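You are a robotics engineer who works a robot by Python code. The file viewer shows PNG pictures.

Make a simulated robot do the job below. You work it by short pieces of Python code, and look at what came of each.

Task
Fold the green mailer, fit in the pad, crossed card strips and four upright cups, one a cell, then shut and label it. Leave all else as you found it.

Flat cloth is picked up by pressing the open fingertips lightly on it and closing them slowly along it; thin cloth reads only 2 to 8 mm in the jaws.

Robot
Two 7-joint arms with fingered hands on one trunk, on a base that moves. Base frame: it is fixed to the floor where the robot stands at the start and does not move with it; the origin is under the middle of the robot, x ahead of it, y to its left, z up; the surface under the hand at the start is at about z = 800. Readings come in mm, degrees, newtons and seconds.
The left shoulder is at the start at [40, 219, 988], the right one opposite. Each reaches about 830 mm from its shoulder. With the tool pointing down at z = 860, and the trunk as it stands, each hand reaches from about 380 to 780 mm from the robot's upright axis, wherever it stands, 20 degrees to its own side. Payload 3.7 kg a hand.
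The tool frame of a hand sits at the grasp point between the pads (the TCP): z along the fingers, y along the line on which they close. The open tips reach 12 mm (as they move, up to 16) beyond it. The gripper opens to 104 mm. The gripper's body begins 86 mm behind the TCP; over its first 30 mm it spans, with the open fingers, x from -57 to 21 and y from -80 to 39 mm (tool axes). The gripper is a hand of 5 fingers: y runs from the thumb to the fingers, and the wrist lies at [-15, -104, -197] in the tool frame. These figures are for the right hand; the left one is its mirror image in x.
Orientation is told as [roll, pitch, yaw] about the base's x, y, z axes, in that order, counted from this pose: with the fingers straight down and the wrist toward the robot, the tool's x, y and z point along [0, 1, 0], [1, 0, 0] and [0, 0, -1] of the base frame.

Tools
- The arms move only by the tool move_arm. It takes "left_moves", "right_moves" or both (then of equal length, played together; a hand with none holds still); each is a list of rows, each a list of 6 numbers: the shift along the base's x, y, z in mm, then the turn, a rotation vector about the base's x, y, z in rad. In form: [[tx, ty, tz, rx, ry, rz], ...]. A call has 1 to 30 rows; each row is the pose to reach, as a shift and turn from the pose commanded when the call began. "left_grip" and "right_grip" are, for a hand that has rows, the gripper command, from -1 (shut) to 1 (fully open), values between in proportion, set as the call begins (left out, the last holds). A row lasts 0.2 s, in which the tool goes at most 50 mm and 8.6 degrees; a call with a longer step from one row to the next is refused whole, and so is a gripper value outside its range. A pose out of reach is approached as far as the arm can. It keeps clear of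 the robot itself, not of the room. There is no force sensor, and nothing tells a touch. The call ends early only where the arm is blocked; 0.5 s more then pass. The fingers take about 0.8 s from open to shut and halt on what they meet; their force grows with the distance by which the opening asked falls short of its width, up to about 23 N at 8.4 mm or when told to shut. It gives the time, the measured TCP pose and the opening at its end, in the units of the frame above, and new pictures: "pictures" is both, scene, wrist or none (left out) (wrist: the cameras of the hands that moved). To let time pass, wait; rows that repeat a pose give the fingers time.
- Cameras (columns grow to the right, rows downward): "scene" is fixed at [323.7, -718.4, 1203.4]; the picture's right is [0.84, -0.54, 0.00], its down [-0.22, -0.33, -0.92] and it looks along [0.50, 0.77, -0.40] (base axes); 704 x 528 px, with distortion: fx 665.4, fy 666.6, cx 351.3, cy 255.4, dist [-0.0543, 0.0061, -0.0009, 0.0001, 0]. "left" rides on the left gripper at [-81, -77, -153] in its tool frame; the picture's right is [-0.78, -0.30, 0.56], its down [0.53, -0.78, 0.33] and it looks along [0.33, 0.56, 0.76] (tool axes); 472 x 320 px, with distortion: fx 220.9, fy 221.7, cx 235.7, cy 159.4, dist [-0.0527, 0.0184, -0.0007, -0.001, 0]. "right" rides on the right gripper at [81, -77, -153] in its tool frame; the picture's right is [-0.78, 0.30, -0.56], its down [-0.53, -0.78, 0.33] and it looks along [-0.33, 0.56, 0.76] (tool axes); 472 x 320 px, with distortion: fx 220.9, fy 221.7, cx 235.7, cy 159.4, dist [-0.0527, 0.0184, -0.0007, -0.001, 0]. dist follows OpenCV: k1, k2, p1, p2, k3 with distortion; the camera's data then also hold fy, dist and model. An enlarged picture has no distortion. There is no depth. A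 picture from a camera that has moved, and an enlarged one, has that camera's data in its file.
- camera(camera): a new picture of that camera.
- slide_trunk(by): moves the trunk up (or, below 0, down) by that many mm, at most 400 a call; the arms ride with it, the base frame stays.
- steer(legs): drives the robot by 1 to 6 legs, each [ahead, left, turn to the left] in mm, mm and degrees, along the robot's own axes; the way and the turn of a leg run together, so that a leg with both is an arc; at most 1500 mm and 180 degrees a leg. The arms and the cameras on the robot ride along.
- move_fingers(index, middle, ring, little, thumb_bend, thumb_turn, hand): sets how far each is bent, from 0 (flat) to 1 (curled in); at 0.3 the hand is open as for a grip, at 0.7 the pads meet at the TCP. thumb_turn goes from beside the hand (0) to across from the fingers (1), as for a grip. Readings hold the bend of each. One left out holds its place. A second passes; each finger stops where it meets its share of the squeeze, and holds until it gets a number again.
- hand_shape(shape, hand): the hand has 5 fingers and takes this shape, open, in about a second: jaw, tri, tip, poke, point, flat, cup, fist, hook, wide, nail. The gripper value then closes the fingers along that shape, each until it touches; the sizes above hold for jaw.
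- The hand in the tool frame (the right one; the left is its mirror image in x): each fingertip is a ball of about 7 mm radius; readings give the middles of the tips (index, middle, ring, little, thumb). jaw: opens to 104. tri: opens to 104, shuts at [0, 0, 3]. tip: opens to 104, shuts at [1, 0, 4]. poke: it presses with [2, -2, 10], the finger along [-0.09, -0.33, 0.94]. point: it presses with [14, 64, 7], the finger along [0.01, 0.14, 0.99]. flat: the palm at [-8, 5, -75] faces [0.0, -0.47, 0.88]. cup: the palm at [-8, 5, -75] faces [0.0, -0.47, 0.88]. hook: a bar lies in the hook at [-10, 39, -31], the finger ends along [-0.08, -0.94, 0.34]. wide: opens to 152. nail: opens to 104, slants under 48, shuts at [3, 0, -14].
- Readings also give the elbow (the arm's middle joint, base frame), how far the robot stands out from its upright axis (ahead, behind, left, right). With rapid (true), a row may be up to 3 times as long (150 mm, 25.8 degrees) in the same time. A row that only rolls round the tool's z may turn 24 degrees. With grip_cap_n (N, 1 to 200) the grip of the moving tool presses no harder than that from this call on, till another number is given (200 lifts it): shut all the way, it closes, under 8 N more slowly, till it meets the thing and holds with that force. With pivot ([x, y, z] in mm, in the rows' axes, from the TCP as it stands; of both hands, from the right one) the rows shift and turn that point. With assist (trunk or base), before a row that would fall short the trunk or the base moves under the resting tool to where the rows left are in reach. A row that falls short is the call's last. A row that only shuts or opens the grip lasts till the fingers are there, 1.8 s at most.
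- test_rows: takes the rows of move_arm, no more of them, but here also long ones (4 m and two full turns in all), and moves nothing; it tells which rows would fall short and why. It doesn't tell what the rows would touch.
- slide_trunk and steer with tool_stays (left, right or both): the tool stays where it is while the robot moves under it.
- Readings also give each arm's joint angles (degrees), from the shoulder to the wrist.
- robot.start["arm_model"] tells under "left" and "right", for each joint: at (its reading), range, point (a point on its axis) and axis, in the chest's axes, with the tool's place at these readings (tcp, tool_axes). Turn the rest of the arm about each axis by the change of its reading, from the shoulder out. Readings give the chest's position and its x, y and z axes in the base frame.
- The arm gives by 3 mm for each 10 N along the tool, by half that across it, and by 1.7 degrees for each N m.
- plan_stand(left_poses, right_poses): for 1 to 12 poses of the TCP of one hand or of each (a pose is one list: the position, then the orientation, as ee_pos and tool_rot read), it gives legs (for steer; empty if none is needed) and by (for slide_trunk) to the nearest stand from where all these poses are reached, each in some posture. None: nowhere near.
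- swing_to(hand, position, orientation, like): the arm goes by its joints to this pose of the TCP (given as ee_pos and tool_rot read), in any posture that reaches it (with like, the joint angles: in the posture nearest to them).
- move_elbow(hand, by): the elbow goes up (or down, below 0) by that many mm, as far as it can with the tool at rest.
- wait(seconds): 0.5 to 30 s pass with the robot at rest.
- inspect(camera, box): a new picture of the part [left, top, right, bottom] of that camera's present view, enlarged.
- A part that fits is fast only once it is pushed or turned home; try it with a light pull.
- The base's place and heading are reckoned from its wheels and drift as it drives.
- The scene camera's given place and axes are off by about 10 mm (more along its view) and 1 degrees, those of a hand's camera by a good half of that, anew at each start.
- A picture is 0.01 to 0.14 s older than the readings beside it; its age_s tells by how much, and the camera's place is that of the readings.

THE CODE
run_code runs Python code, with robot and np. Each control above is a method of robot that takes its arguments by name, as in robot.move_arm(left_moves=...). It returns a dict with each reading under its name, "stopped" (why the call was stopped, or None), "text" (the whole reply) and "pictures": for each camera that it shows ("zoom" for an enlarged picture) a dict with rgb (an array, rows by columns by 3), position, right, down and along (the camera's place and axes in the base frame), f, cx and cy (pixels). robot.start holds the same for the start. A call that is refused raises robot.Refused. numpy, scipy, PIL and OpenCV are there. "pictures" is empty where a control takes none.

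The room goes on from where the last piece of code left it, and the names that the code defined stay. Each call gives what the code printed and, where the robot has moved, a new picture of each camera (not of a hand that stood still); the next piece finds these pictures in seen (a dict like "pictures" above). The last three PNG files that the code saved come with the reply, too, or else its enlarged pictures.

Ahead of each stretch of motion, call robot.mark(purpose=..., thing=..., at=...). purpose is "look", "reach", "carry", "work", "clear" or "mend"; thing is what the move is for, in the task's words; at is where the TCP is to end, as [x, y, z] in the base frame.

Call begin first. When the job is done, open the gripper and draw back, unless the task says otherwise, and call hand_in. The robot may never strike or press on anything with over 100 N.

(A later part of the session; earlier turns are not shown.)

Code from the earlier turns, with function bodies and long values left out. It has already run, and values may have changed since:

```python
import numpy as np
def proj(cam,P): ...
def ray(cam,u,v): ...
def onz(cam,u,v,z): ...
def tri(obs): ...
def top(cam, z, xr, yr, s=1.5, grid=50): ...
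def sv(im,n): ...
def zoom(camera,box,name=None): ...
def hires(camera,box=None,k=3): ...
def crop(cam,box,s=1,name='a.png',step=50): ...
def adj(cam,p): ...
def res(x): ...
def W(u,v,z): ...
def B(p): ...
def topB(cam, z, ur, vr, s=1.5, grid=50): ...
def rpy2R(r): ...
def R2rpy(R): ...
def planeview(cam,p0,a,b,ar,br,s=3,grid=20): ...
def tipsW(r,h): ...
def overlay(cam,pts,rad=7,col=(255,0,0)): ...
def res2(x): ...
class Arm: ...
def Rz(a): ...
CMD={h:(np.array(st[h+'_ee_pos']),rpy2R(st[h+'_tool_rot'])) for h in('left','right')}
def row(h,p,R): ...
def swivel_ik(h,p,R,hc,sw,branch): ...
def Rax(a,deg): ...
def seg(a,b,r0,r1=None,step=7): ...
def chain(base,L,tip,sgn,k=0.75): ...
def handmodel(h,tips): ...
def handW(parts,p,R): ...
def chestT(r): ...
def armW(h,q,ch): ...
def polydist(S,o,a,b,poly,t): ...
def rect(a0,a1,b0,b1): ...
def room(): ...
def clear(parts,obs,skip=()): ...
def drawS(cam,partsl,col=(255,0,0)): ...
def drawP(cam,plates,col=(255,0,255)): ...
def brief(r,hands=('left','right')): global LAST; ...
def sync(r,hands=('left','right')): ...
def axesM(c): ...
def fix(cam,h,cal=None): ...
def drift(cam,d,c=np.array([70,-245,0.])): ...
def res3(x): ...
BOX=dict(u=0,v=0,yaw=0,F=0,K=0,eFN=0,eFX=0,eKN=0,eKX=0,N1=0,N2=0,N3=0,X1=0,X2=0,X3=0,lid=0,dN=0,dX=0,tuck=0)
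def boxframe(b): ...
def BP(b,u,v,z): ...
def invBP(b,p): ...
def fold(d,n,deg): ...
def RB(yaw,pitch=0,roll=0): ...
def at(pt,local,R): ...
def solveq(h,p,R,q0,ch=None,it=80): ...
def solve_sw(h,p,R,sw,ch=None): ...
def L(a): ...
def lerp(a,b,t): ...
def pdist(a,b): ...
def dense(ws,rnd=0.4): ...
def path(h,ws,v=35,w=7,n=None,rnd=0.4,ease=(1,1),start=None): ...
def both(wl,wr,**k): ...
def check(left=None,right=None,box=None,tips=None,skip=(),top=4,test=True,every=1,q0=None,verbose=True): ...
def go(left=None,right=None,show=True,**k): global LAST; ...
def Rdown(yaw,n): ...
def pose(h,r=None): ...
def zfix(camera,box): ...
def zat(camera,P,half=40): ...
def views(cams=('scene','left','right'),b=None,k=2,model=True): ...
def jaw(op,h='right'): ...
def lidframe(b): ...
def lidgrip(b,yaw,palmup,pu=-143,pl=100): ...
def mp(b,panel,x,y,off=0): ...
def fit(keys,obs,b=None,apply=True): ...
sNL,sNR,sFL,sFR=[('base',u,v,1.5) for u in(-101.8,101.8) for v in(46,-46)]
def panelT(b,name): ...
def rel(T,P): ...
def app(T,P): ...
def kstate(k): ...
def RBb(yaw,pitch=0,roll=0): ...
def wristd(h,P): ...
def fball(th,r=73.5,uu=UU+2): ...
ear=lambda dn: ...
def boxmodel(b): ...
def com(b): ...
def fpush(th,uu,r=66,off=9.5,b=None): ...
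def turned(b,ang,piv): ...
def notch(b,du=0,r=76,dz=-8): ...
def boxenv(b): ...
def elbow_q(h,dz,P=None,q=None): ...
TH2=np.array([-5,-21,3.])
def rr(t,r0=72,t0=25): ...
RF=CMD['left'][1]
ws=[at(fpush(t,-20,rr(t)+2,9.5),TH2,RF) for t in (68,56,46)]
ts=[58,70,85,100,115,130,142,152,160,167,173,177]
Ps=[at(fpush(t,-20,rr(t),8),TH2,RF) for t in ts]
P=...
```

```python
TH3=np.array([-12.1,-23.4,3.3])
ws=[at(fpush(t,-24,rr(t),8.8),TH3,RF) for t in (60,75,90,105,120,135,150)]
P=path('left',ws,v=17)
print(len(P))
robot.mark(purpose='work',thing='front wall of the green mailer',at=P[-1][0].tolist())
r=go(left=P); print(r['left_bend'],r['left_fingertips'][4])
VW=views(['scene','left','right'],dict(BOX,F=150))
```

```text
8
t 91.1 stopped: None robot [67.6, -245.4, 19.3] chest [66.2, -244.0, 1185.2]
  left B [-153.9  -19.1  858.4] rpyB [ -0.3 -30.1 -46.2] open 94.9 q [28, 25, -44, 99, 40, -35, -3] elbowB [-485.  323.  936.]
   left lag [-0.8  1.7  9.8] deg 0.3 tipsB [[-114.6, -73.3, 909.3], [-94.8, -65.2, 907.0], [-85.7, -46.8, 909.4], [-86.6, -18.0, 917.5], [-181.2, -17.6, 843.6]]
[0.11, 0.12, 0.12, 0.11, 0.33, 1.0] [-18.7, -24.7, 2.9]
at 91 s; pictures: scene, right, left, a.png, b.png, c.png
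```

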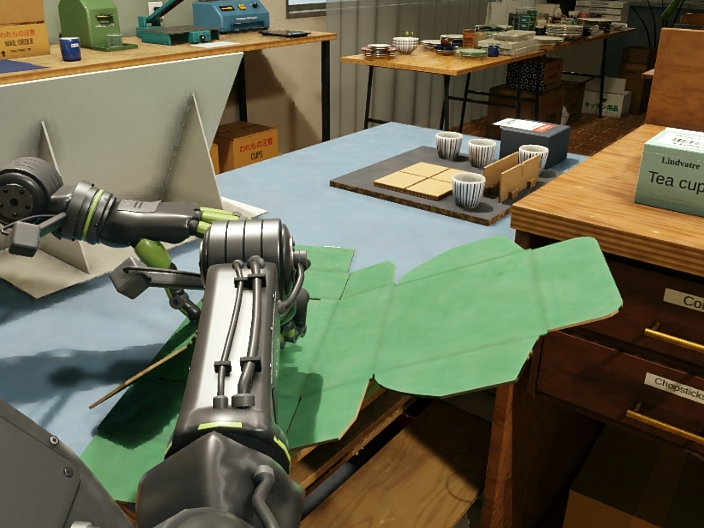

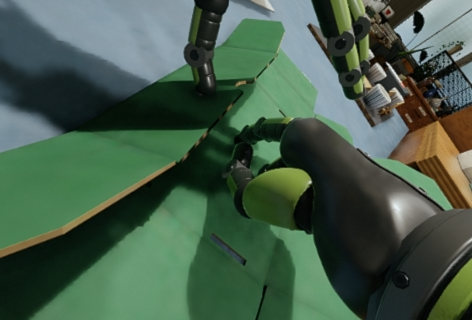

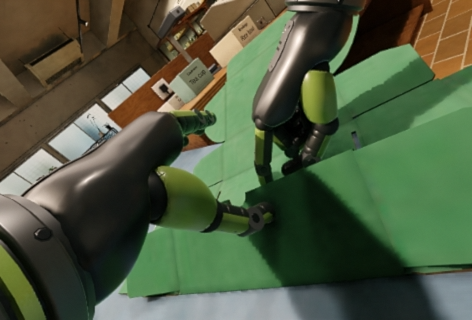

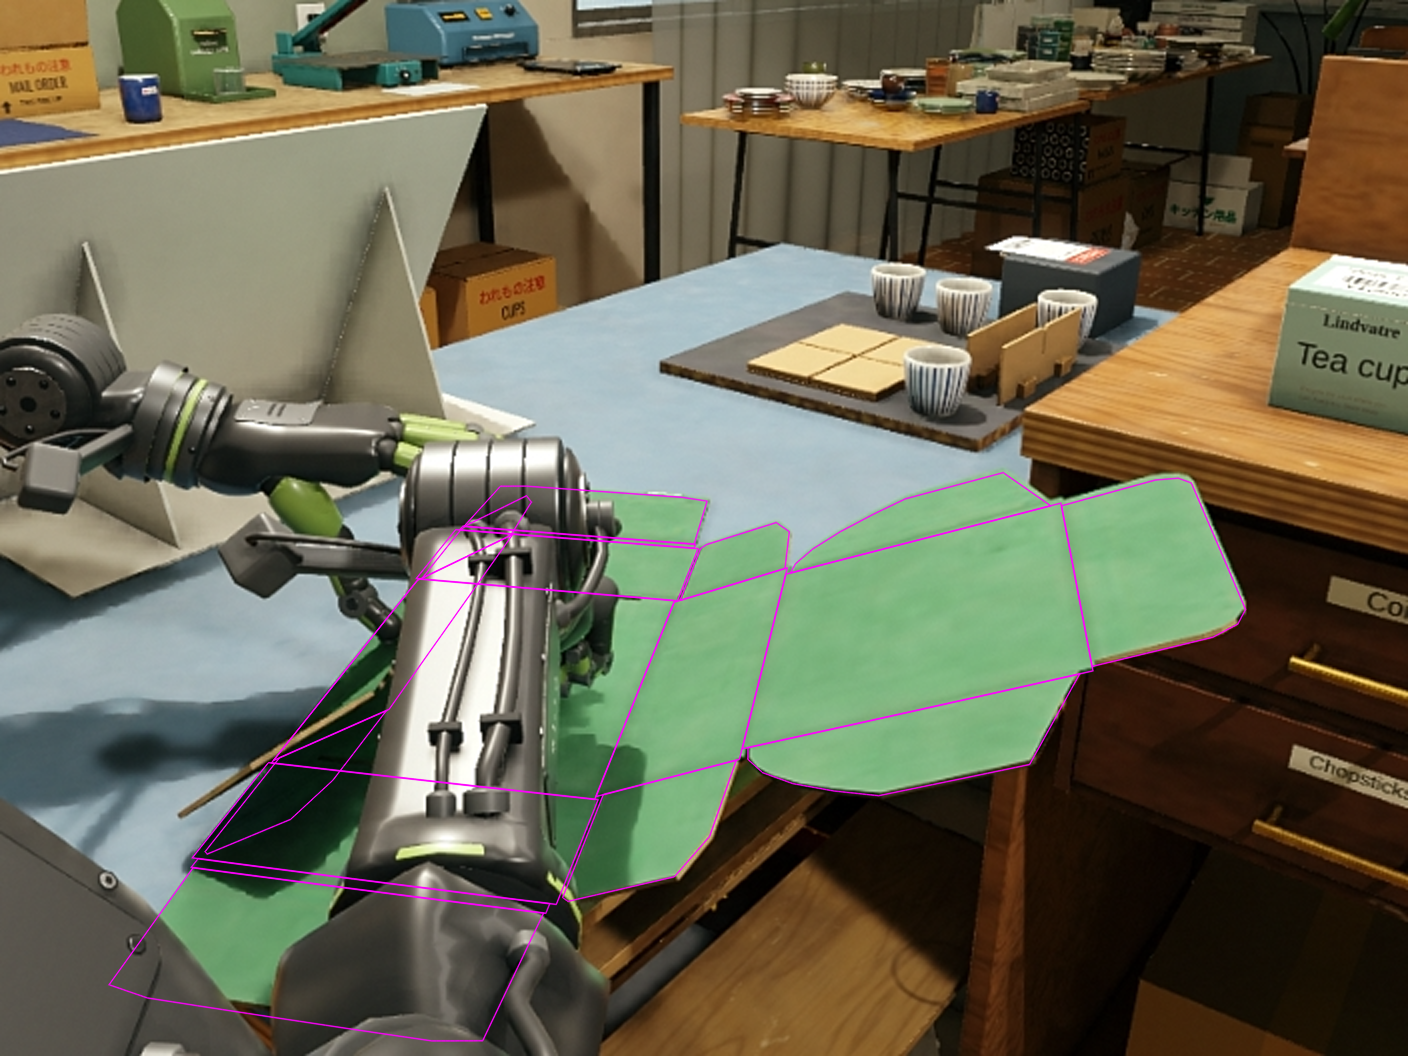

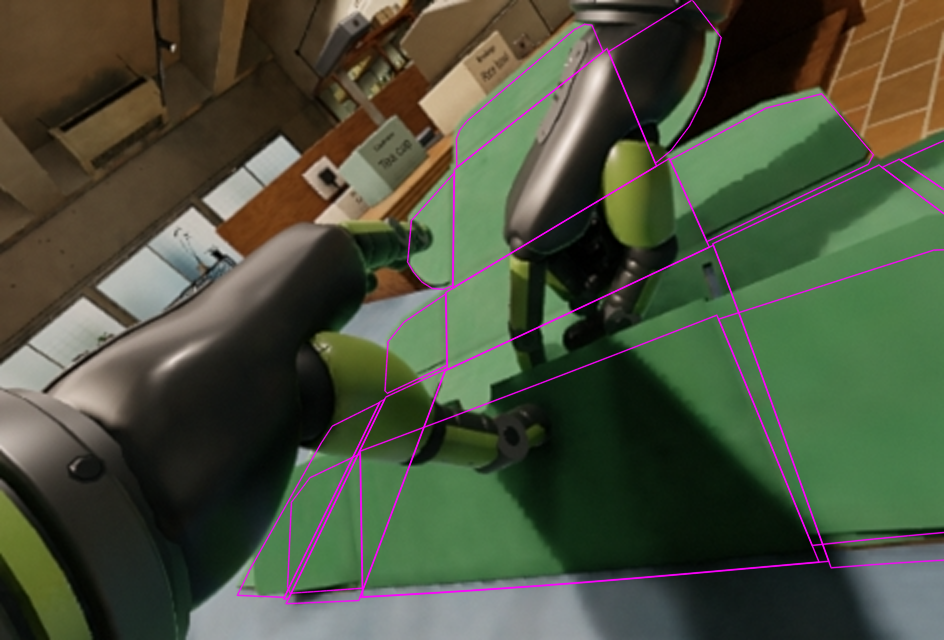

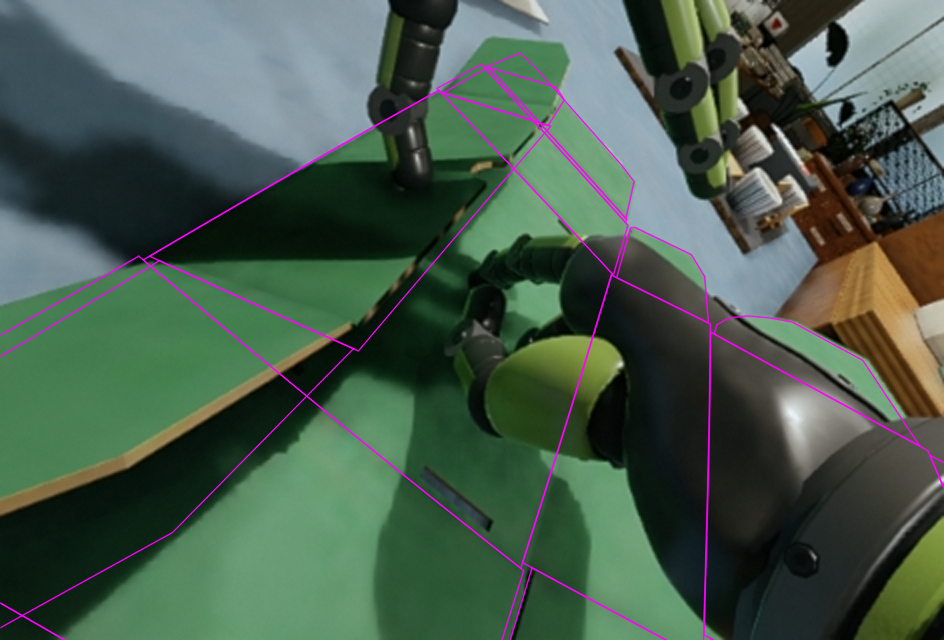

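```python
for t in (130,135,140):
    b=dict(BOX,F=t)
    print(t,[ (proj(VW['right'],mp(b,*m))*2).round(0).tolist() for m in [('F',-105,78,0),('eFN',58,72.7,0),('eFX',81.7,60,0),('eFX',81.7,8,0)]], [(proj(VW['scene'],mp(b,*m))*2).round(0).tolist() for m in [('eFN',81.7,8,0),('eFN',81.7,60,0)]])
VW=views(['scene','left','right'],dict(BOX,F=135))
print(invBP(BOX,tipsW(LAST,'left')[4]))
```

```text
130 [[337.0, 270.0], [98.0, 463.0], [558.0, 55.0], [492.0, 64.0]] [[202.0, 849.0], [257.0, 786.0]]
135 [[345.0, 293.0], [123.0, 485.0], [558.0, 63.0], [492.0, 65.0]] [[203.0, 850.0], [266.0, 794.0]]
140 [[351.0, 314.0], [143.0, 503.0], [557.0, 71.0], [492.0, 66.0]] [[204.0, 851.0], [274.0, 801.0]]
[-30.74363936  46.65945239  44.88848922]
at 91 s; pictures: a.png, b.png, c.png
```

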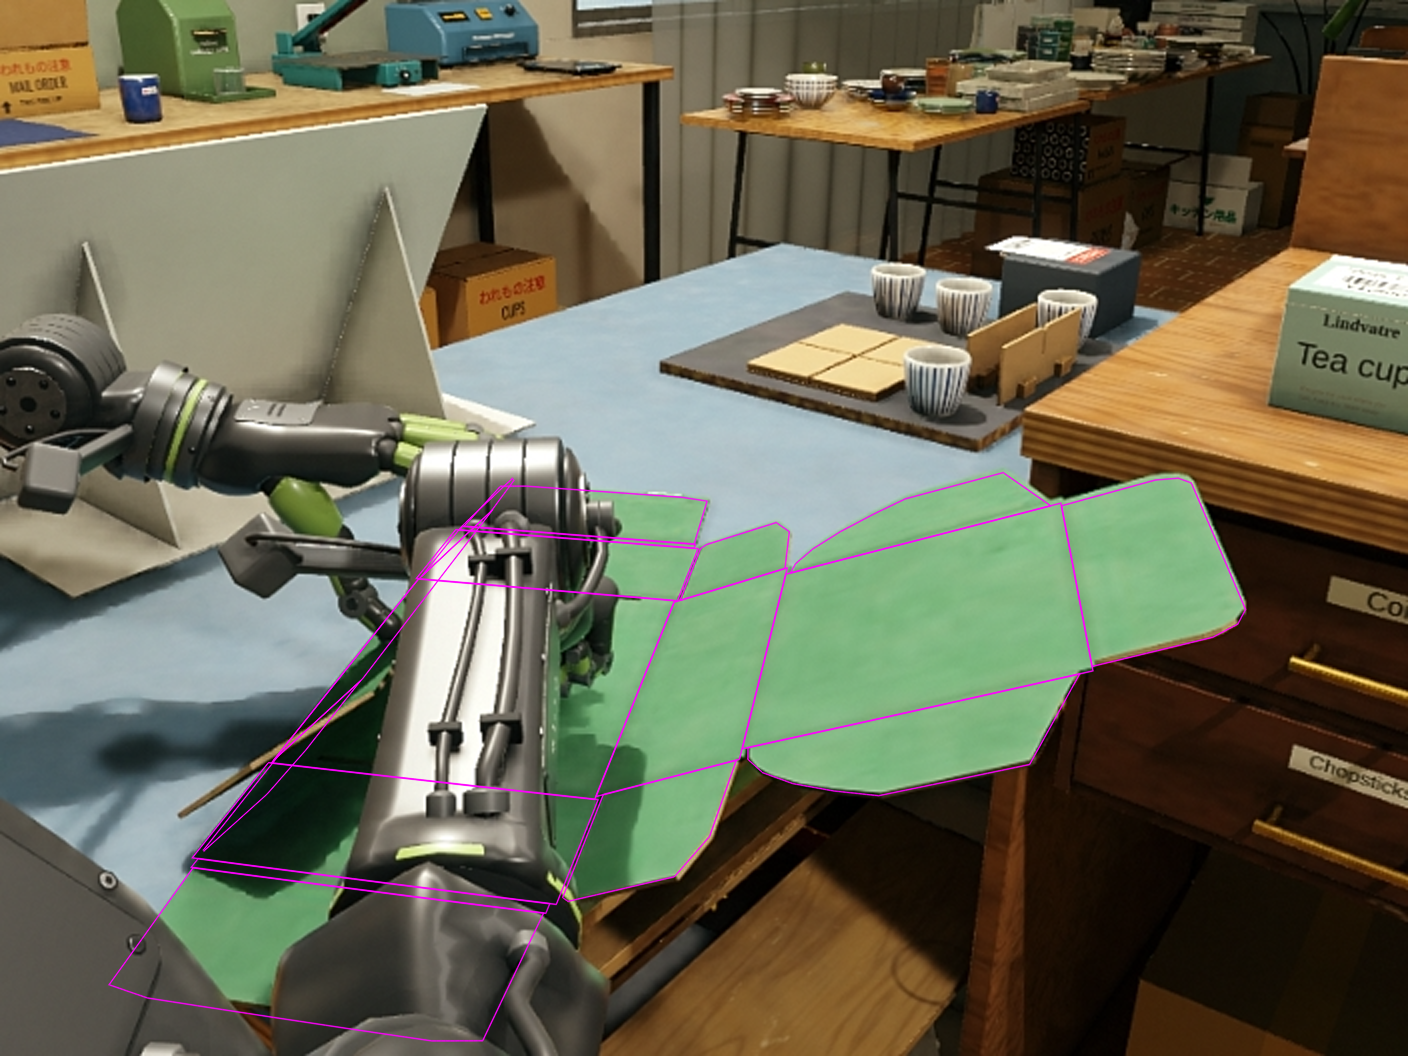

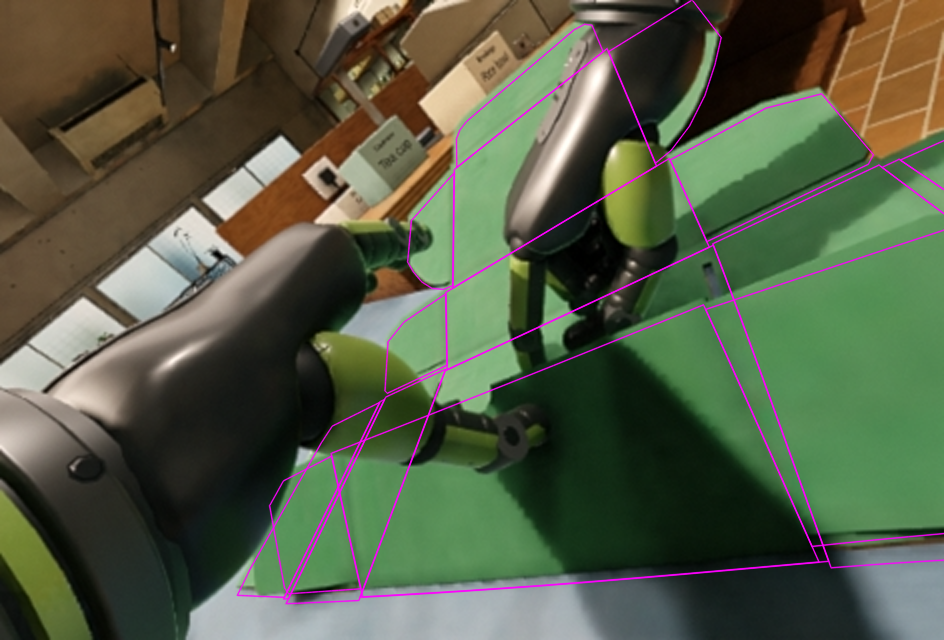

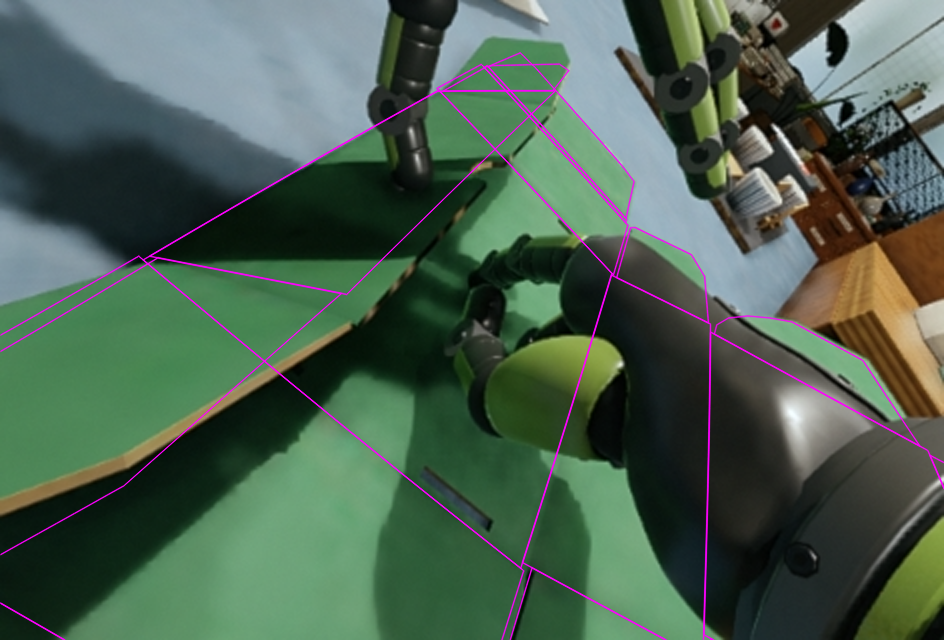

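```python
ws=[at(fpush(t,-24,rr(t),9.5),TH3,RF) for t in (135,120,105,90,75,62)]
P=path('left',ws,v=17)
print(len(P))
robot.mark(purpose='clear',thing='front wall of the green mailer',at=P[-1][0].tolist())
r=go(left=P); print(r['left_bend'],r['left_fingertips'][4])
VW=views(['scene','left','right'],dict(BOX,F=71))
```

```text
7
t 92.7 stopped: None robot [67.7, -245.5, 19.3] chest [69.5, -244.9, 1185.7]
  left B [-187.5   50.3  871.1] rpyB [ -0.1 -30.3 -46.1] open 90.9 q [22, 40, -40, 110, 48, -32, -4] elbowB [-525.  392.  958.]
   left lag [3.1 0.  2.4] deg 0.4 tipsB [[-148.2, -3.7, 922.2], [-128.5, 4.5, 920.0], [-119.4, 22.9, 922.4], [-120.5, 51.7, 930.5], [-216.5, 45.7, 857.8]]
[0.11, 0.12, 0.12, 0.11, 0.81, 0.98] [-24.1, -21.2, 3.1]
at 93 s; pictures: scene, left, a.png, b.png, c.png
```

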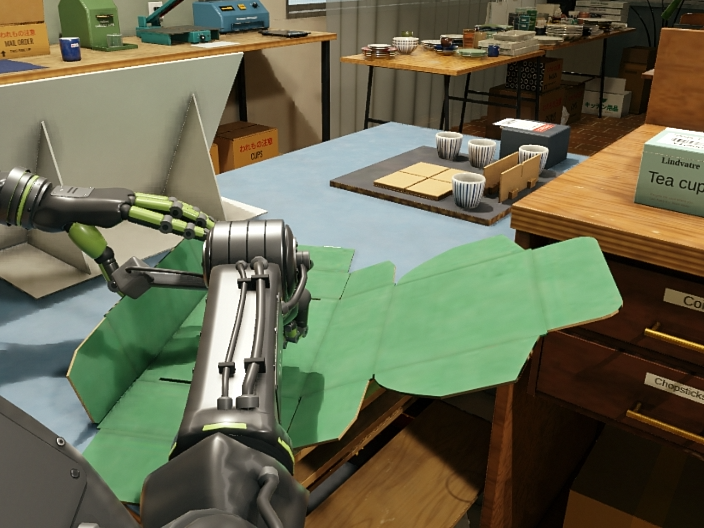

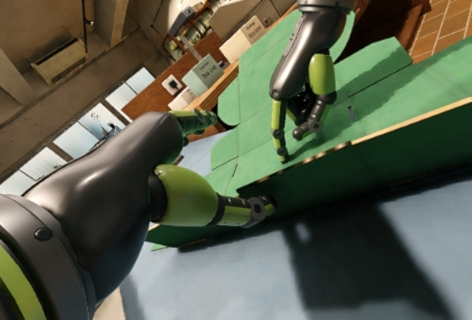

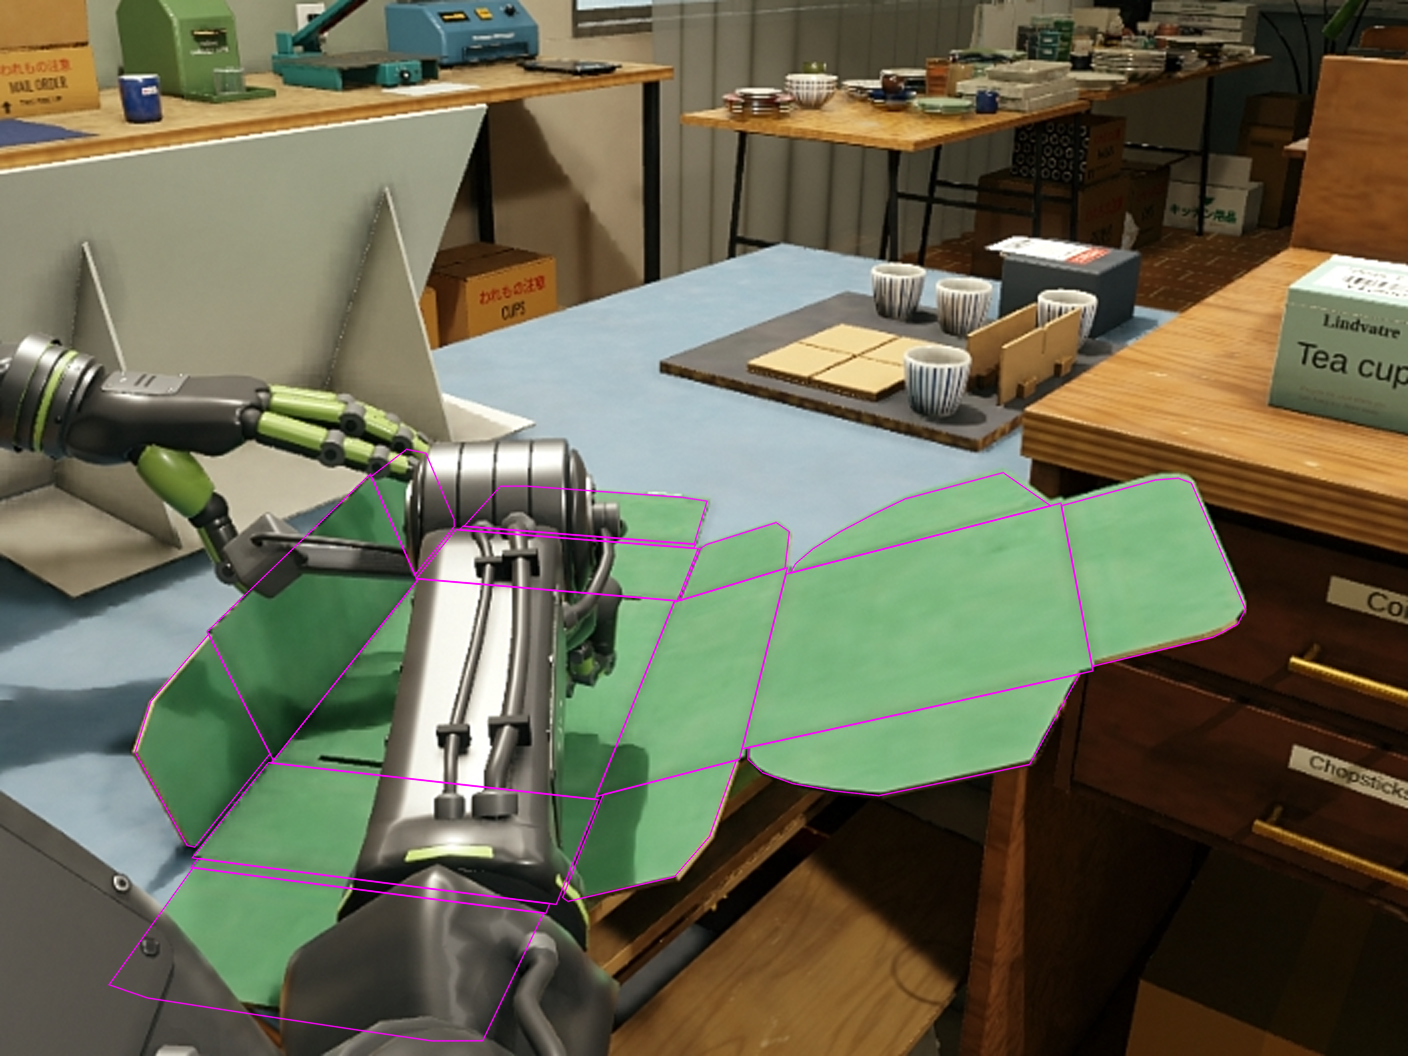

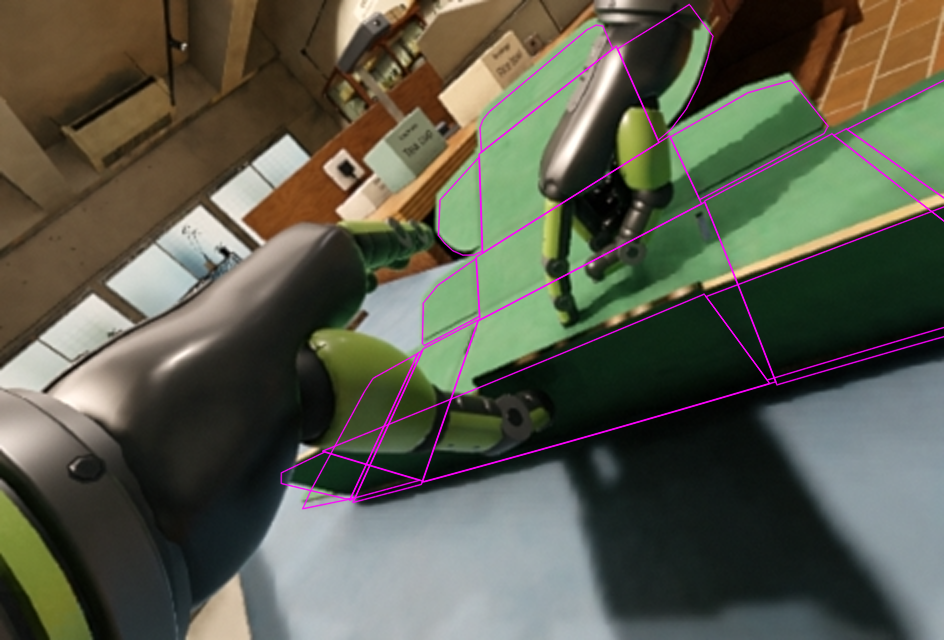

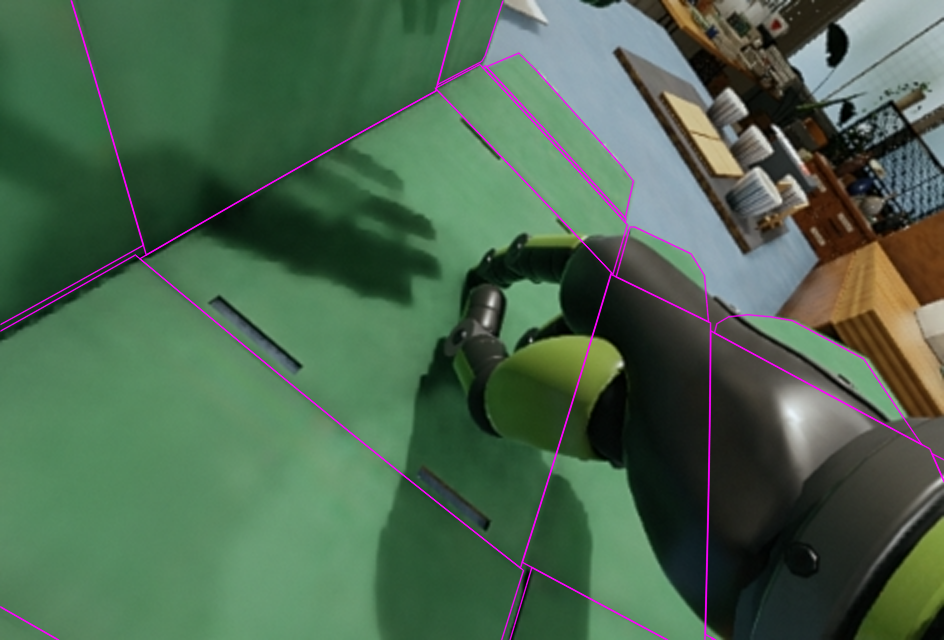

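```python
BOX['F']=71.0
def earframe(b,w,e):
    su=-1 if e=='N' else 1
    o=mp(b,w,su*105,0); s=(mp(b,w,0,0)-o)/105; d=mp(b,w,su*105,1)-o; n=mp(b,w,su*105,0,1)-o
    return o,np.array([s,n,d]).T
def EP(b,w,e,s,n,h):
    o,M=earframe(b,w,e); return o+M@[s,n,h]
def eartop(r): return np.interp(r,[0,58,81.7],[76.5,72.7,60.3])
def earsim(b,w,e,h,P,tips,e0=0,verbose=True,skip=('thumb','thumb_tip')):
    o,M=earframe(b,w,e); hm=handmodel(h,tips); out=[]; cur=e0
    for p,R in P:
        best=(-99,None,0,0)
        for k,S in handW(hm,p,R).items():
            if k in skip: continue
            X=(S[:,:3]-o)@M
            for (s,n,hh),r in zip(X,S[:,3]):
                rho=np.hypot(s,n); dh=max(0,hh-eartop(min(rho,81.7)),4-hh); dr=max(0,rho-81.7); q=r*r-dh*dh-dr*dr
                if q<=0: continue
                ang=np.degrees(np.arctan2(n,-s)); 
                if ang<-100: ang+=360
                a=ang+np.degrees(np.arcsin(min(1,(np.sqrt(q)+1.5)/rho)))
                if a>best[0]: best=(a,k,rho,hh)
        out.append(best)
    if verbose: print([(round(a),k,round(r),round(hh)) for a,k,r,hh in out])
    return [max(o_[0],e0) for o_ in out]
OP=62; JT=jaw(OP,'left'); print(JT)
fy=np.array([0,OP/2+7,3.])
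def earpose(s,n,h,yaw,pit,b=None): return at(EP(b or BOX,'F','N',s,n,h),fy,RBb(yaw,pit))
ws=[earpose(10,-12,112,-80,-20),earpose(-60,-42,85,-85,-8),earpose(-78,-36,42,-88,-6),earpose(-78,12,40,-90,-10),earpose(-74,40,38,-90,-16),earpose(-51,54,37,-90,-20),earpose(-24,52,37,-90,-20),earpose(2,42,38,-90,-20),earpose(32,36,40,-90,-19)]
P=path('left',ws,v=26,rnd=0.35)
es=earsim(BOX,'F','N','left',P,JT)
wl,q=check(left=P,box=[dict(BOX,eFN=min(e,175)) for e in es],tips=dict(left=JT),top=14)
```

```text
[[ -6.          38.           3.40384615]
 [ 11.          38.           4.        ]
 [ 27.59615385  39.           0.        ]
 [ 42.59615385  38.01923077 -16.17307692]
 [ -0.         -39.           2.40384615]]
[(-99, None, 0, 0), (-99, None, 0, 0), (-99, None, 0, 0), (-99, None, 0, 0), (-99, None, 0, 0), (-99, None, 0, 0), (-99, None, 0, 0), (-99, None, 0, 0), (-17, 'middle', 66, 72), (4, 'ring', 51, 75), (33, 'little', 37, 77), (57, 'little', 48, 77), (77, 'little', 56, 69), (100, 'little', 58, 69), (126, 'little_tip', 55, 56), (147, 'little_tip', 63, 57), (157, 'little_tip', 76, 59), (160, 'little_tip', 83, 59)]
18 rows; closest: [(-8.2, 'r:index_tip', 'base', 0), (-5.8, 'r:index_tip', 'table', 0), (-3.3, 'r:index', 'base', 0), (-0.3, 'r:index', 'table', 0), (-0.1, 'l:little_tip', 'eFN', 17), (-0.0, 'l:little', 'eFN', 10), (-0.0, 'l:ring', 'eFN', 9), (2.4, 'l:middle', 'eFN', 9), (5.9, 'l:ring_tip', 'eFN', 17), (7.9, 'l:index', 'eFN', 9), (10.7, 'l:middle_tip', 'eFN', 17), (11.6, 'r:thumb', 'base', 0), (12.0, 'l:middle_tip', 'F', 2), (12.9, 'l:index_tip', 'F', 2)]
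  arm: [(20.7, 'l:index', 'r:cam', 13), (22.6, 'l:middle', 'r:cam', 12), (24.0, 'l:palm', 'r:cam', 13)]
   left q [29, 38, -50, 110, 59, -43, -15] elbow [-498.  384.  967.]
   ['every row is in reach']
at 93 s; pictures: scene
```

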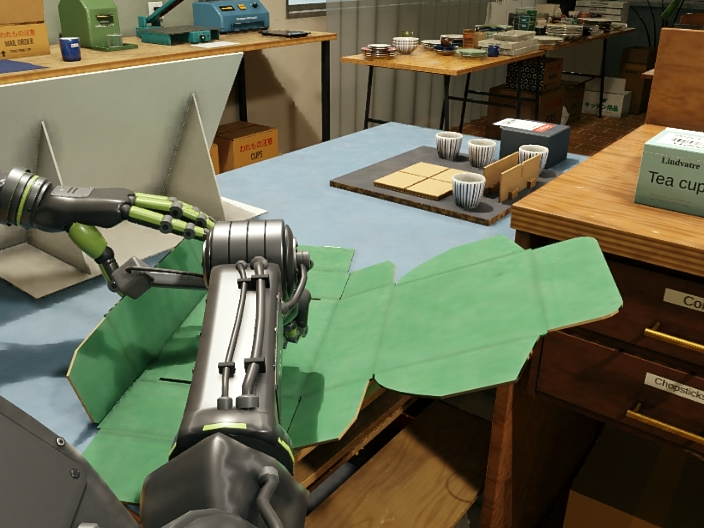

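```python
def gv(op): return float(op/104*2-1)
robot.mark(purpose='reach',thing='near ear of the front wall',at=P[7][0].tolist())
r=robot.hand_shape(shape='jaw',hand='left'); brief(r,['left']); print(r['left_fingertips'])
robot.mark(purpose='work',thing='near ear of the front wall',at=P[-1][0].tolist())
P=P[:-1]
r=go(left=P,left_grip=gv(OP)); print(r['left_fingertips'])
VW=views(['scene','left','right'],dict(BOX,eFN=157))
```

```text
t 93.6 stopped: None robot [67.7, -245.5, 19.3] chest [69.5, -245.1, 1185.7]
  left B [-187.5   49.9  871.1] rpyB [ -0.1 -30.4 -46.2] open 99.3 q [22, 40, -40, 110, 48, -32, -4] elbowB [-526.  393.  959.]
[[-5.7, 58.1, 3.1], [11.7, 59.9, 3.9], [28.4, 61.9, 0.2], [44.0, 59.2, -21.6], [-0.9, -59.4, 1.6]]
t 97.5 stopped: None robot [67.8, -245.5, 19.3] chest [70.0, -244.7, 1186.0]
  left B [-248.8    4.3  840.2] rpyB [  0.1 -19.4 -62. ] open 60.8 q [28, 38, -50, 111, 57, -43, -13] elbowB [-501.  381.  960.]
   left lag [ 2.3 -1.9  0.2] deg 0.2 tipsB [[-237.0, -31.4, 849.1], [-221.2, -22.7, 849.0], [-206.9, -15.7, 852.9], [-194.9, -6.4, 864.3], [-265.8, 36.2, 824.1]]
[[-6.3, 38.0, 3.9], [11.7, 37.6, 3.9], [27.7, 39.4, 0.5], [42.6, 40.8, -11.1], [-0.1, -39.4, 3.2]]
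at 98 s; pictures: scene, left, a.png, b.png, c.png
```

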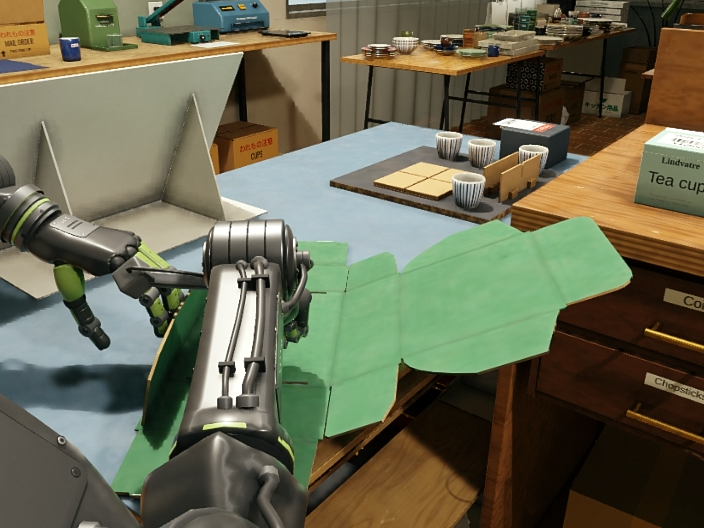

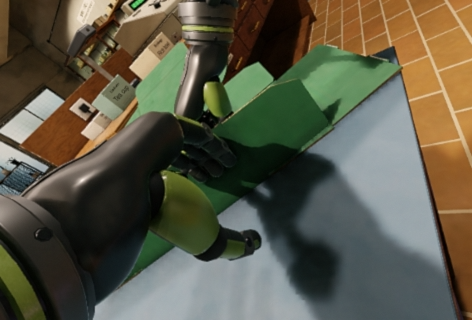

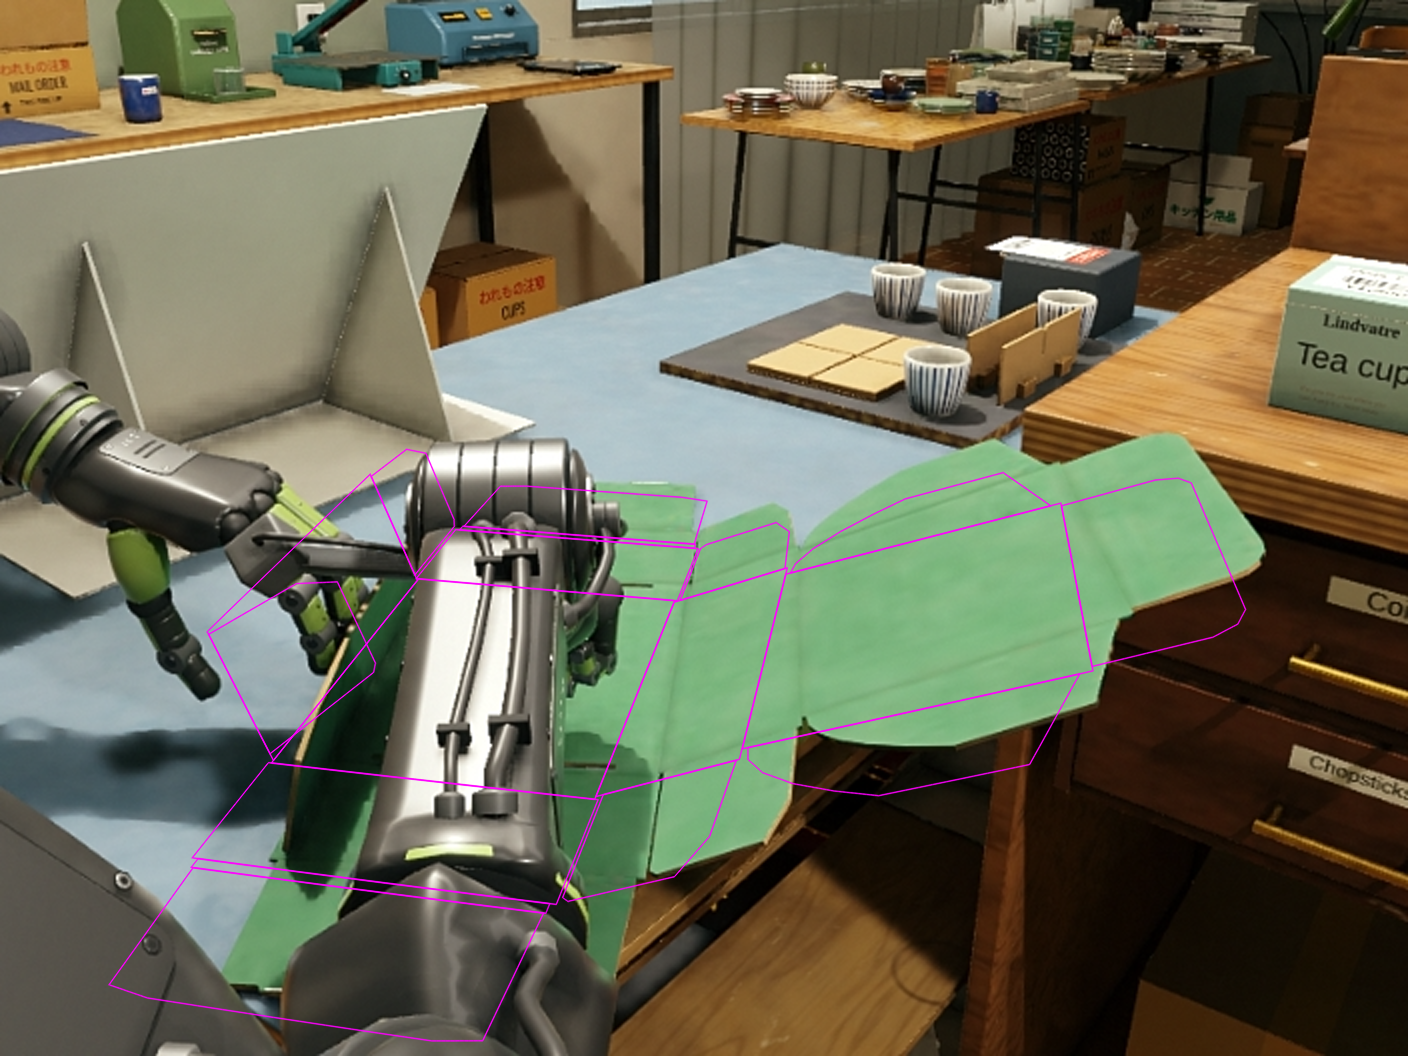

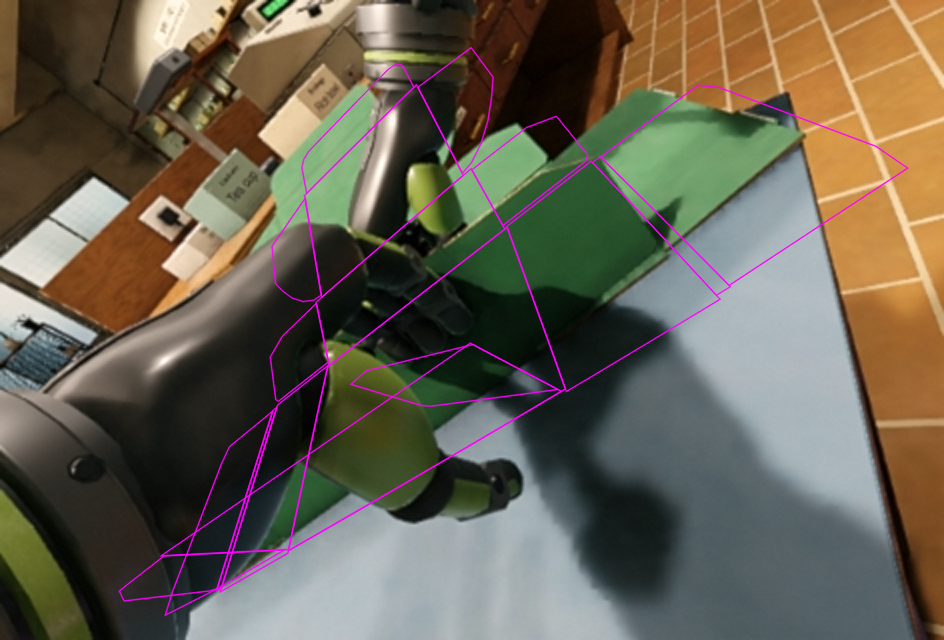

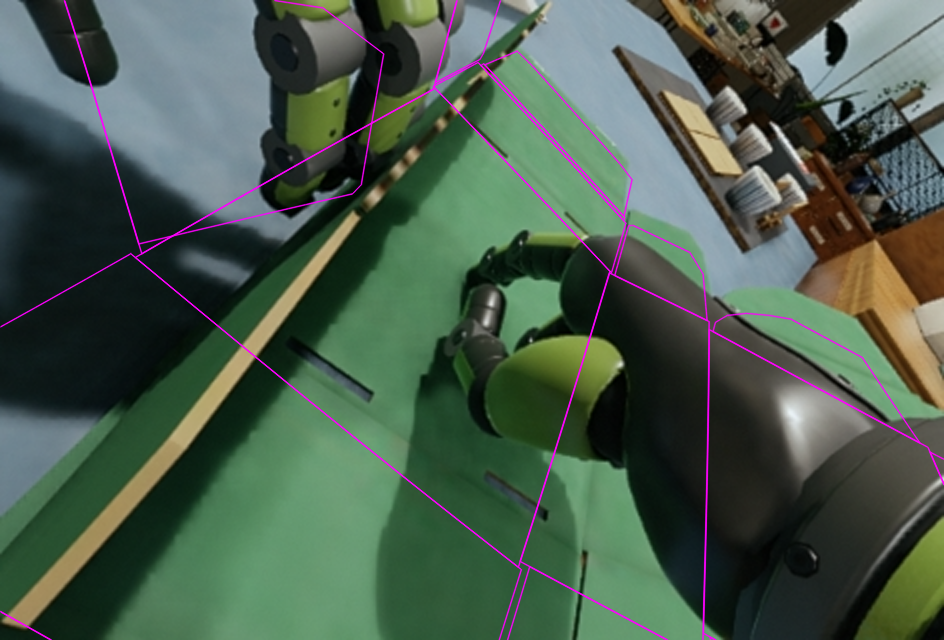

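```python
piv=tipsW(LAST,'right')[0]
b=turned(BOX,13,piv); b.update(F=105,eFN=5)
sc,lc,rc=VW['scene'],VW['left'],VW['right']
print(sNL,sNR,sFL,sFR)
obs=[(rc,2,(330,369),sNL),(rc,2,(517,496),sNR),(sc,2,(1128,612),('lid',-96,170,0)),(sc,2,(1098,704),('dN',69.5,138.5,0)),(sc,2,(948,745),('dN',69.5,74,0)),(sc,2,(996,440),('dX',69.5,138.5,0)),(sc,2,(768,843),('eKN',81.7,60.3,0)),(sc,2,(660,775),('base',-105,-86.3,1.5)),(rc,2,(360,208),('F',-105,78,0)),(rc,2,(180,440),('eFN',58,72.7,0)),(rc,2,(15,622),('eFN',81.7,60.3,0))]
b=fit(['u','v','yaw','K','F','eFN'],obs,b)
VW=views(['scene','left','right'],BOX)
```

```text
('base', -101.8, 46, 1.5) ('base', -101.8, -46, 1.5) ('base', 101.8, 46, 1.5) ('base', 101.8, -46, 1.5)
{'u': -113.6, 'v': -54.4, 'yaw': 33.8, 'K': 25.2, 'F': 104.0, 'eFN': 3.8} res mm [0.2 0.3 2.6 1.2 2.4 0.7 2.2 0.8 0.1 1.2 1. ]
at 98 s; pictures: a.png, b.png, c.png
```

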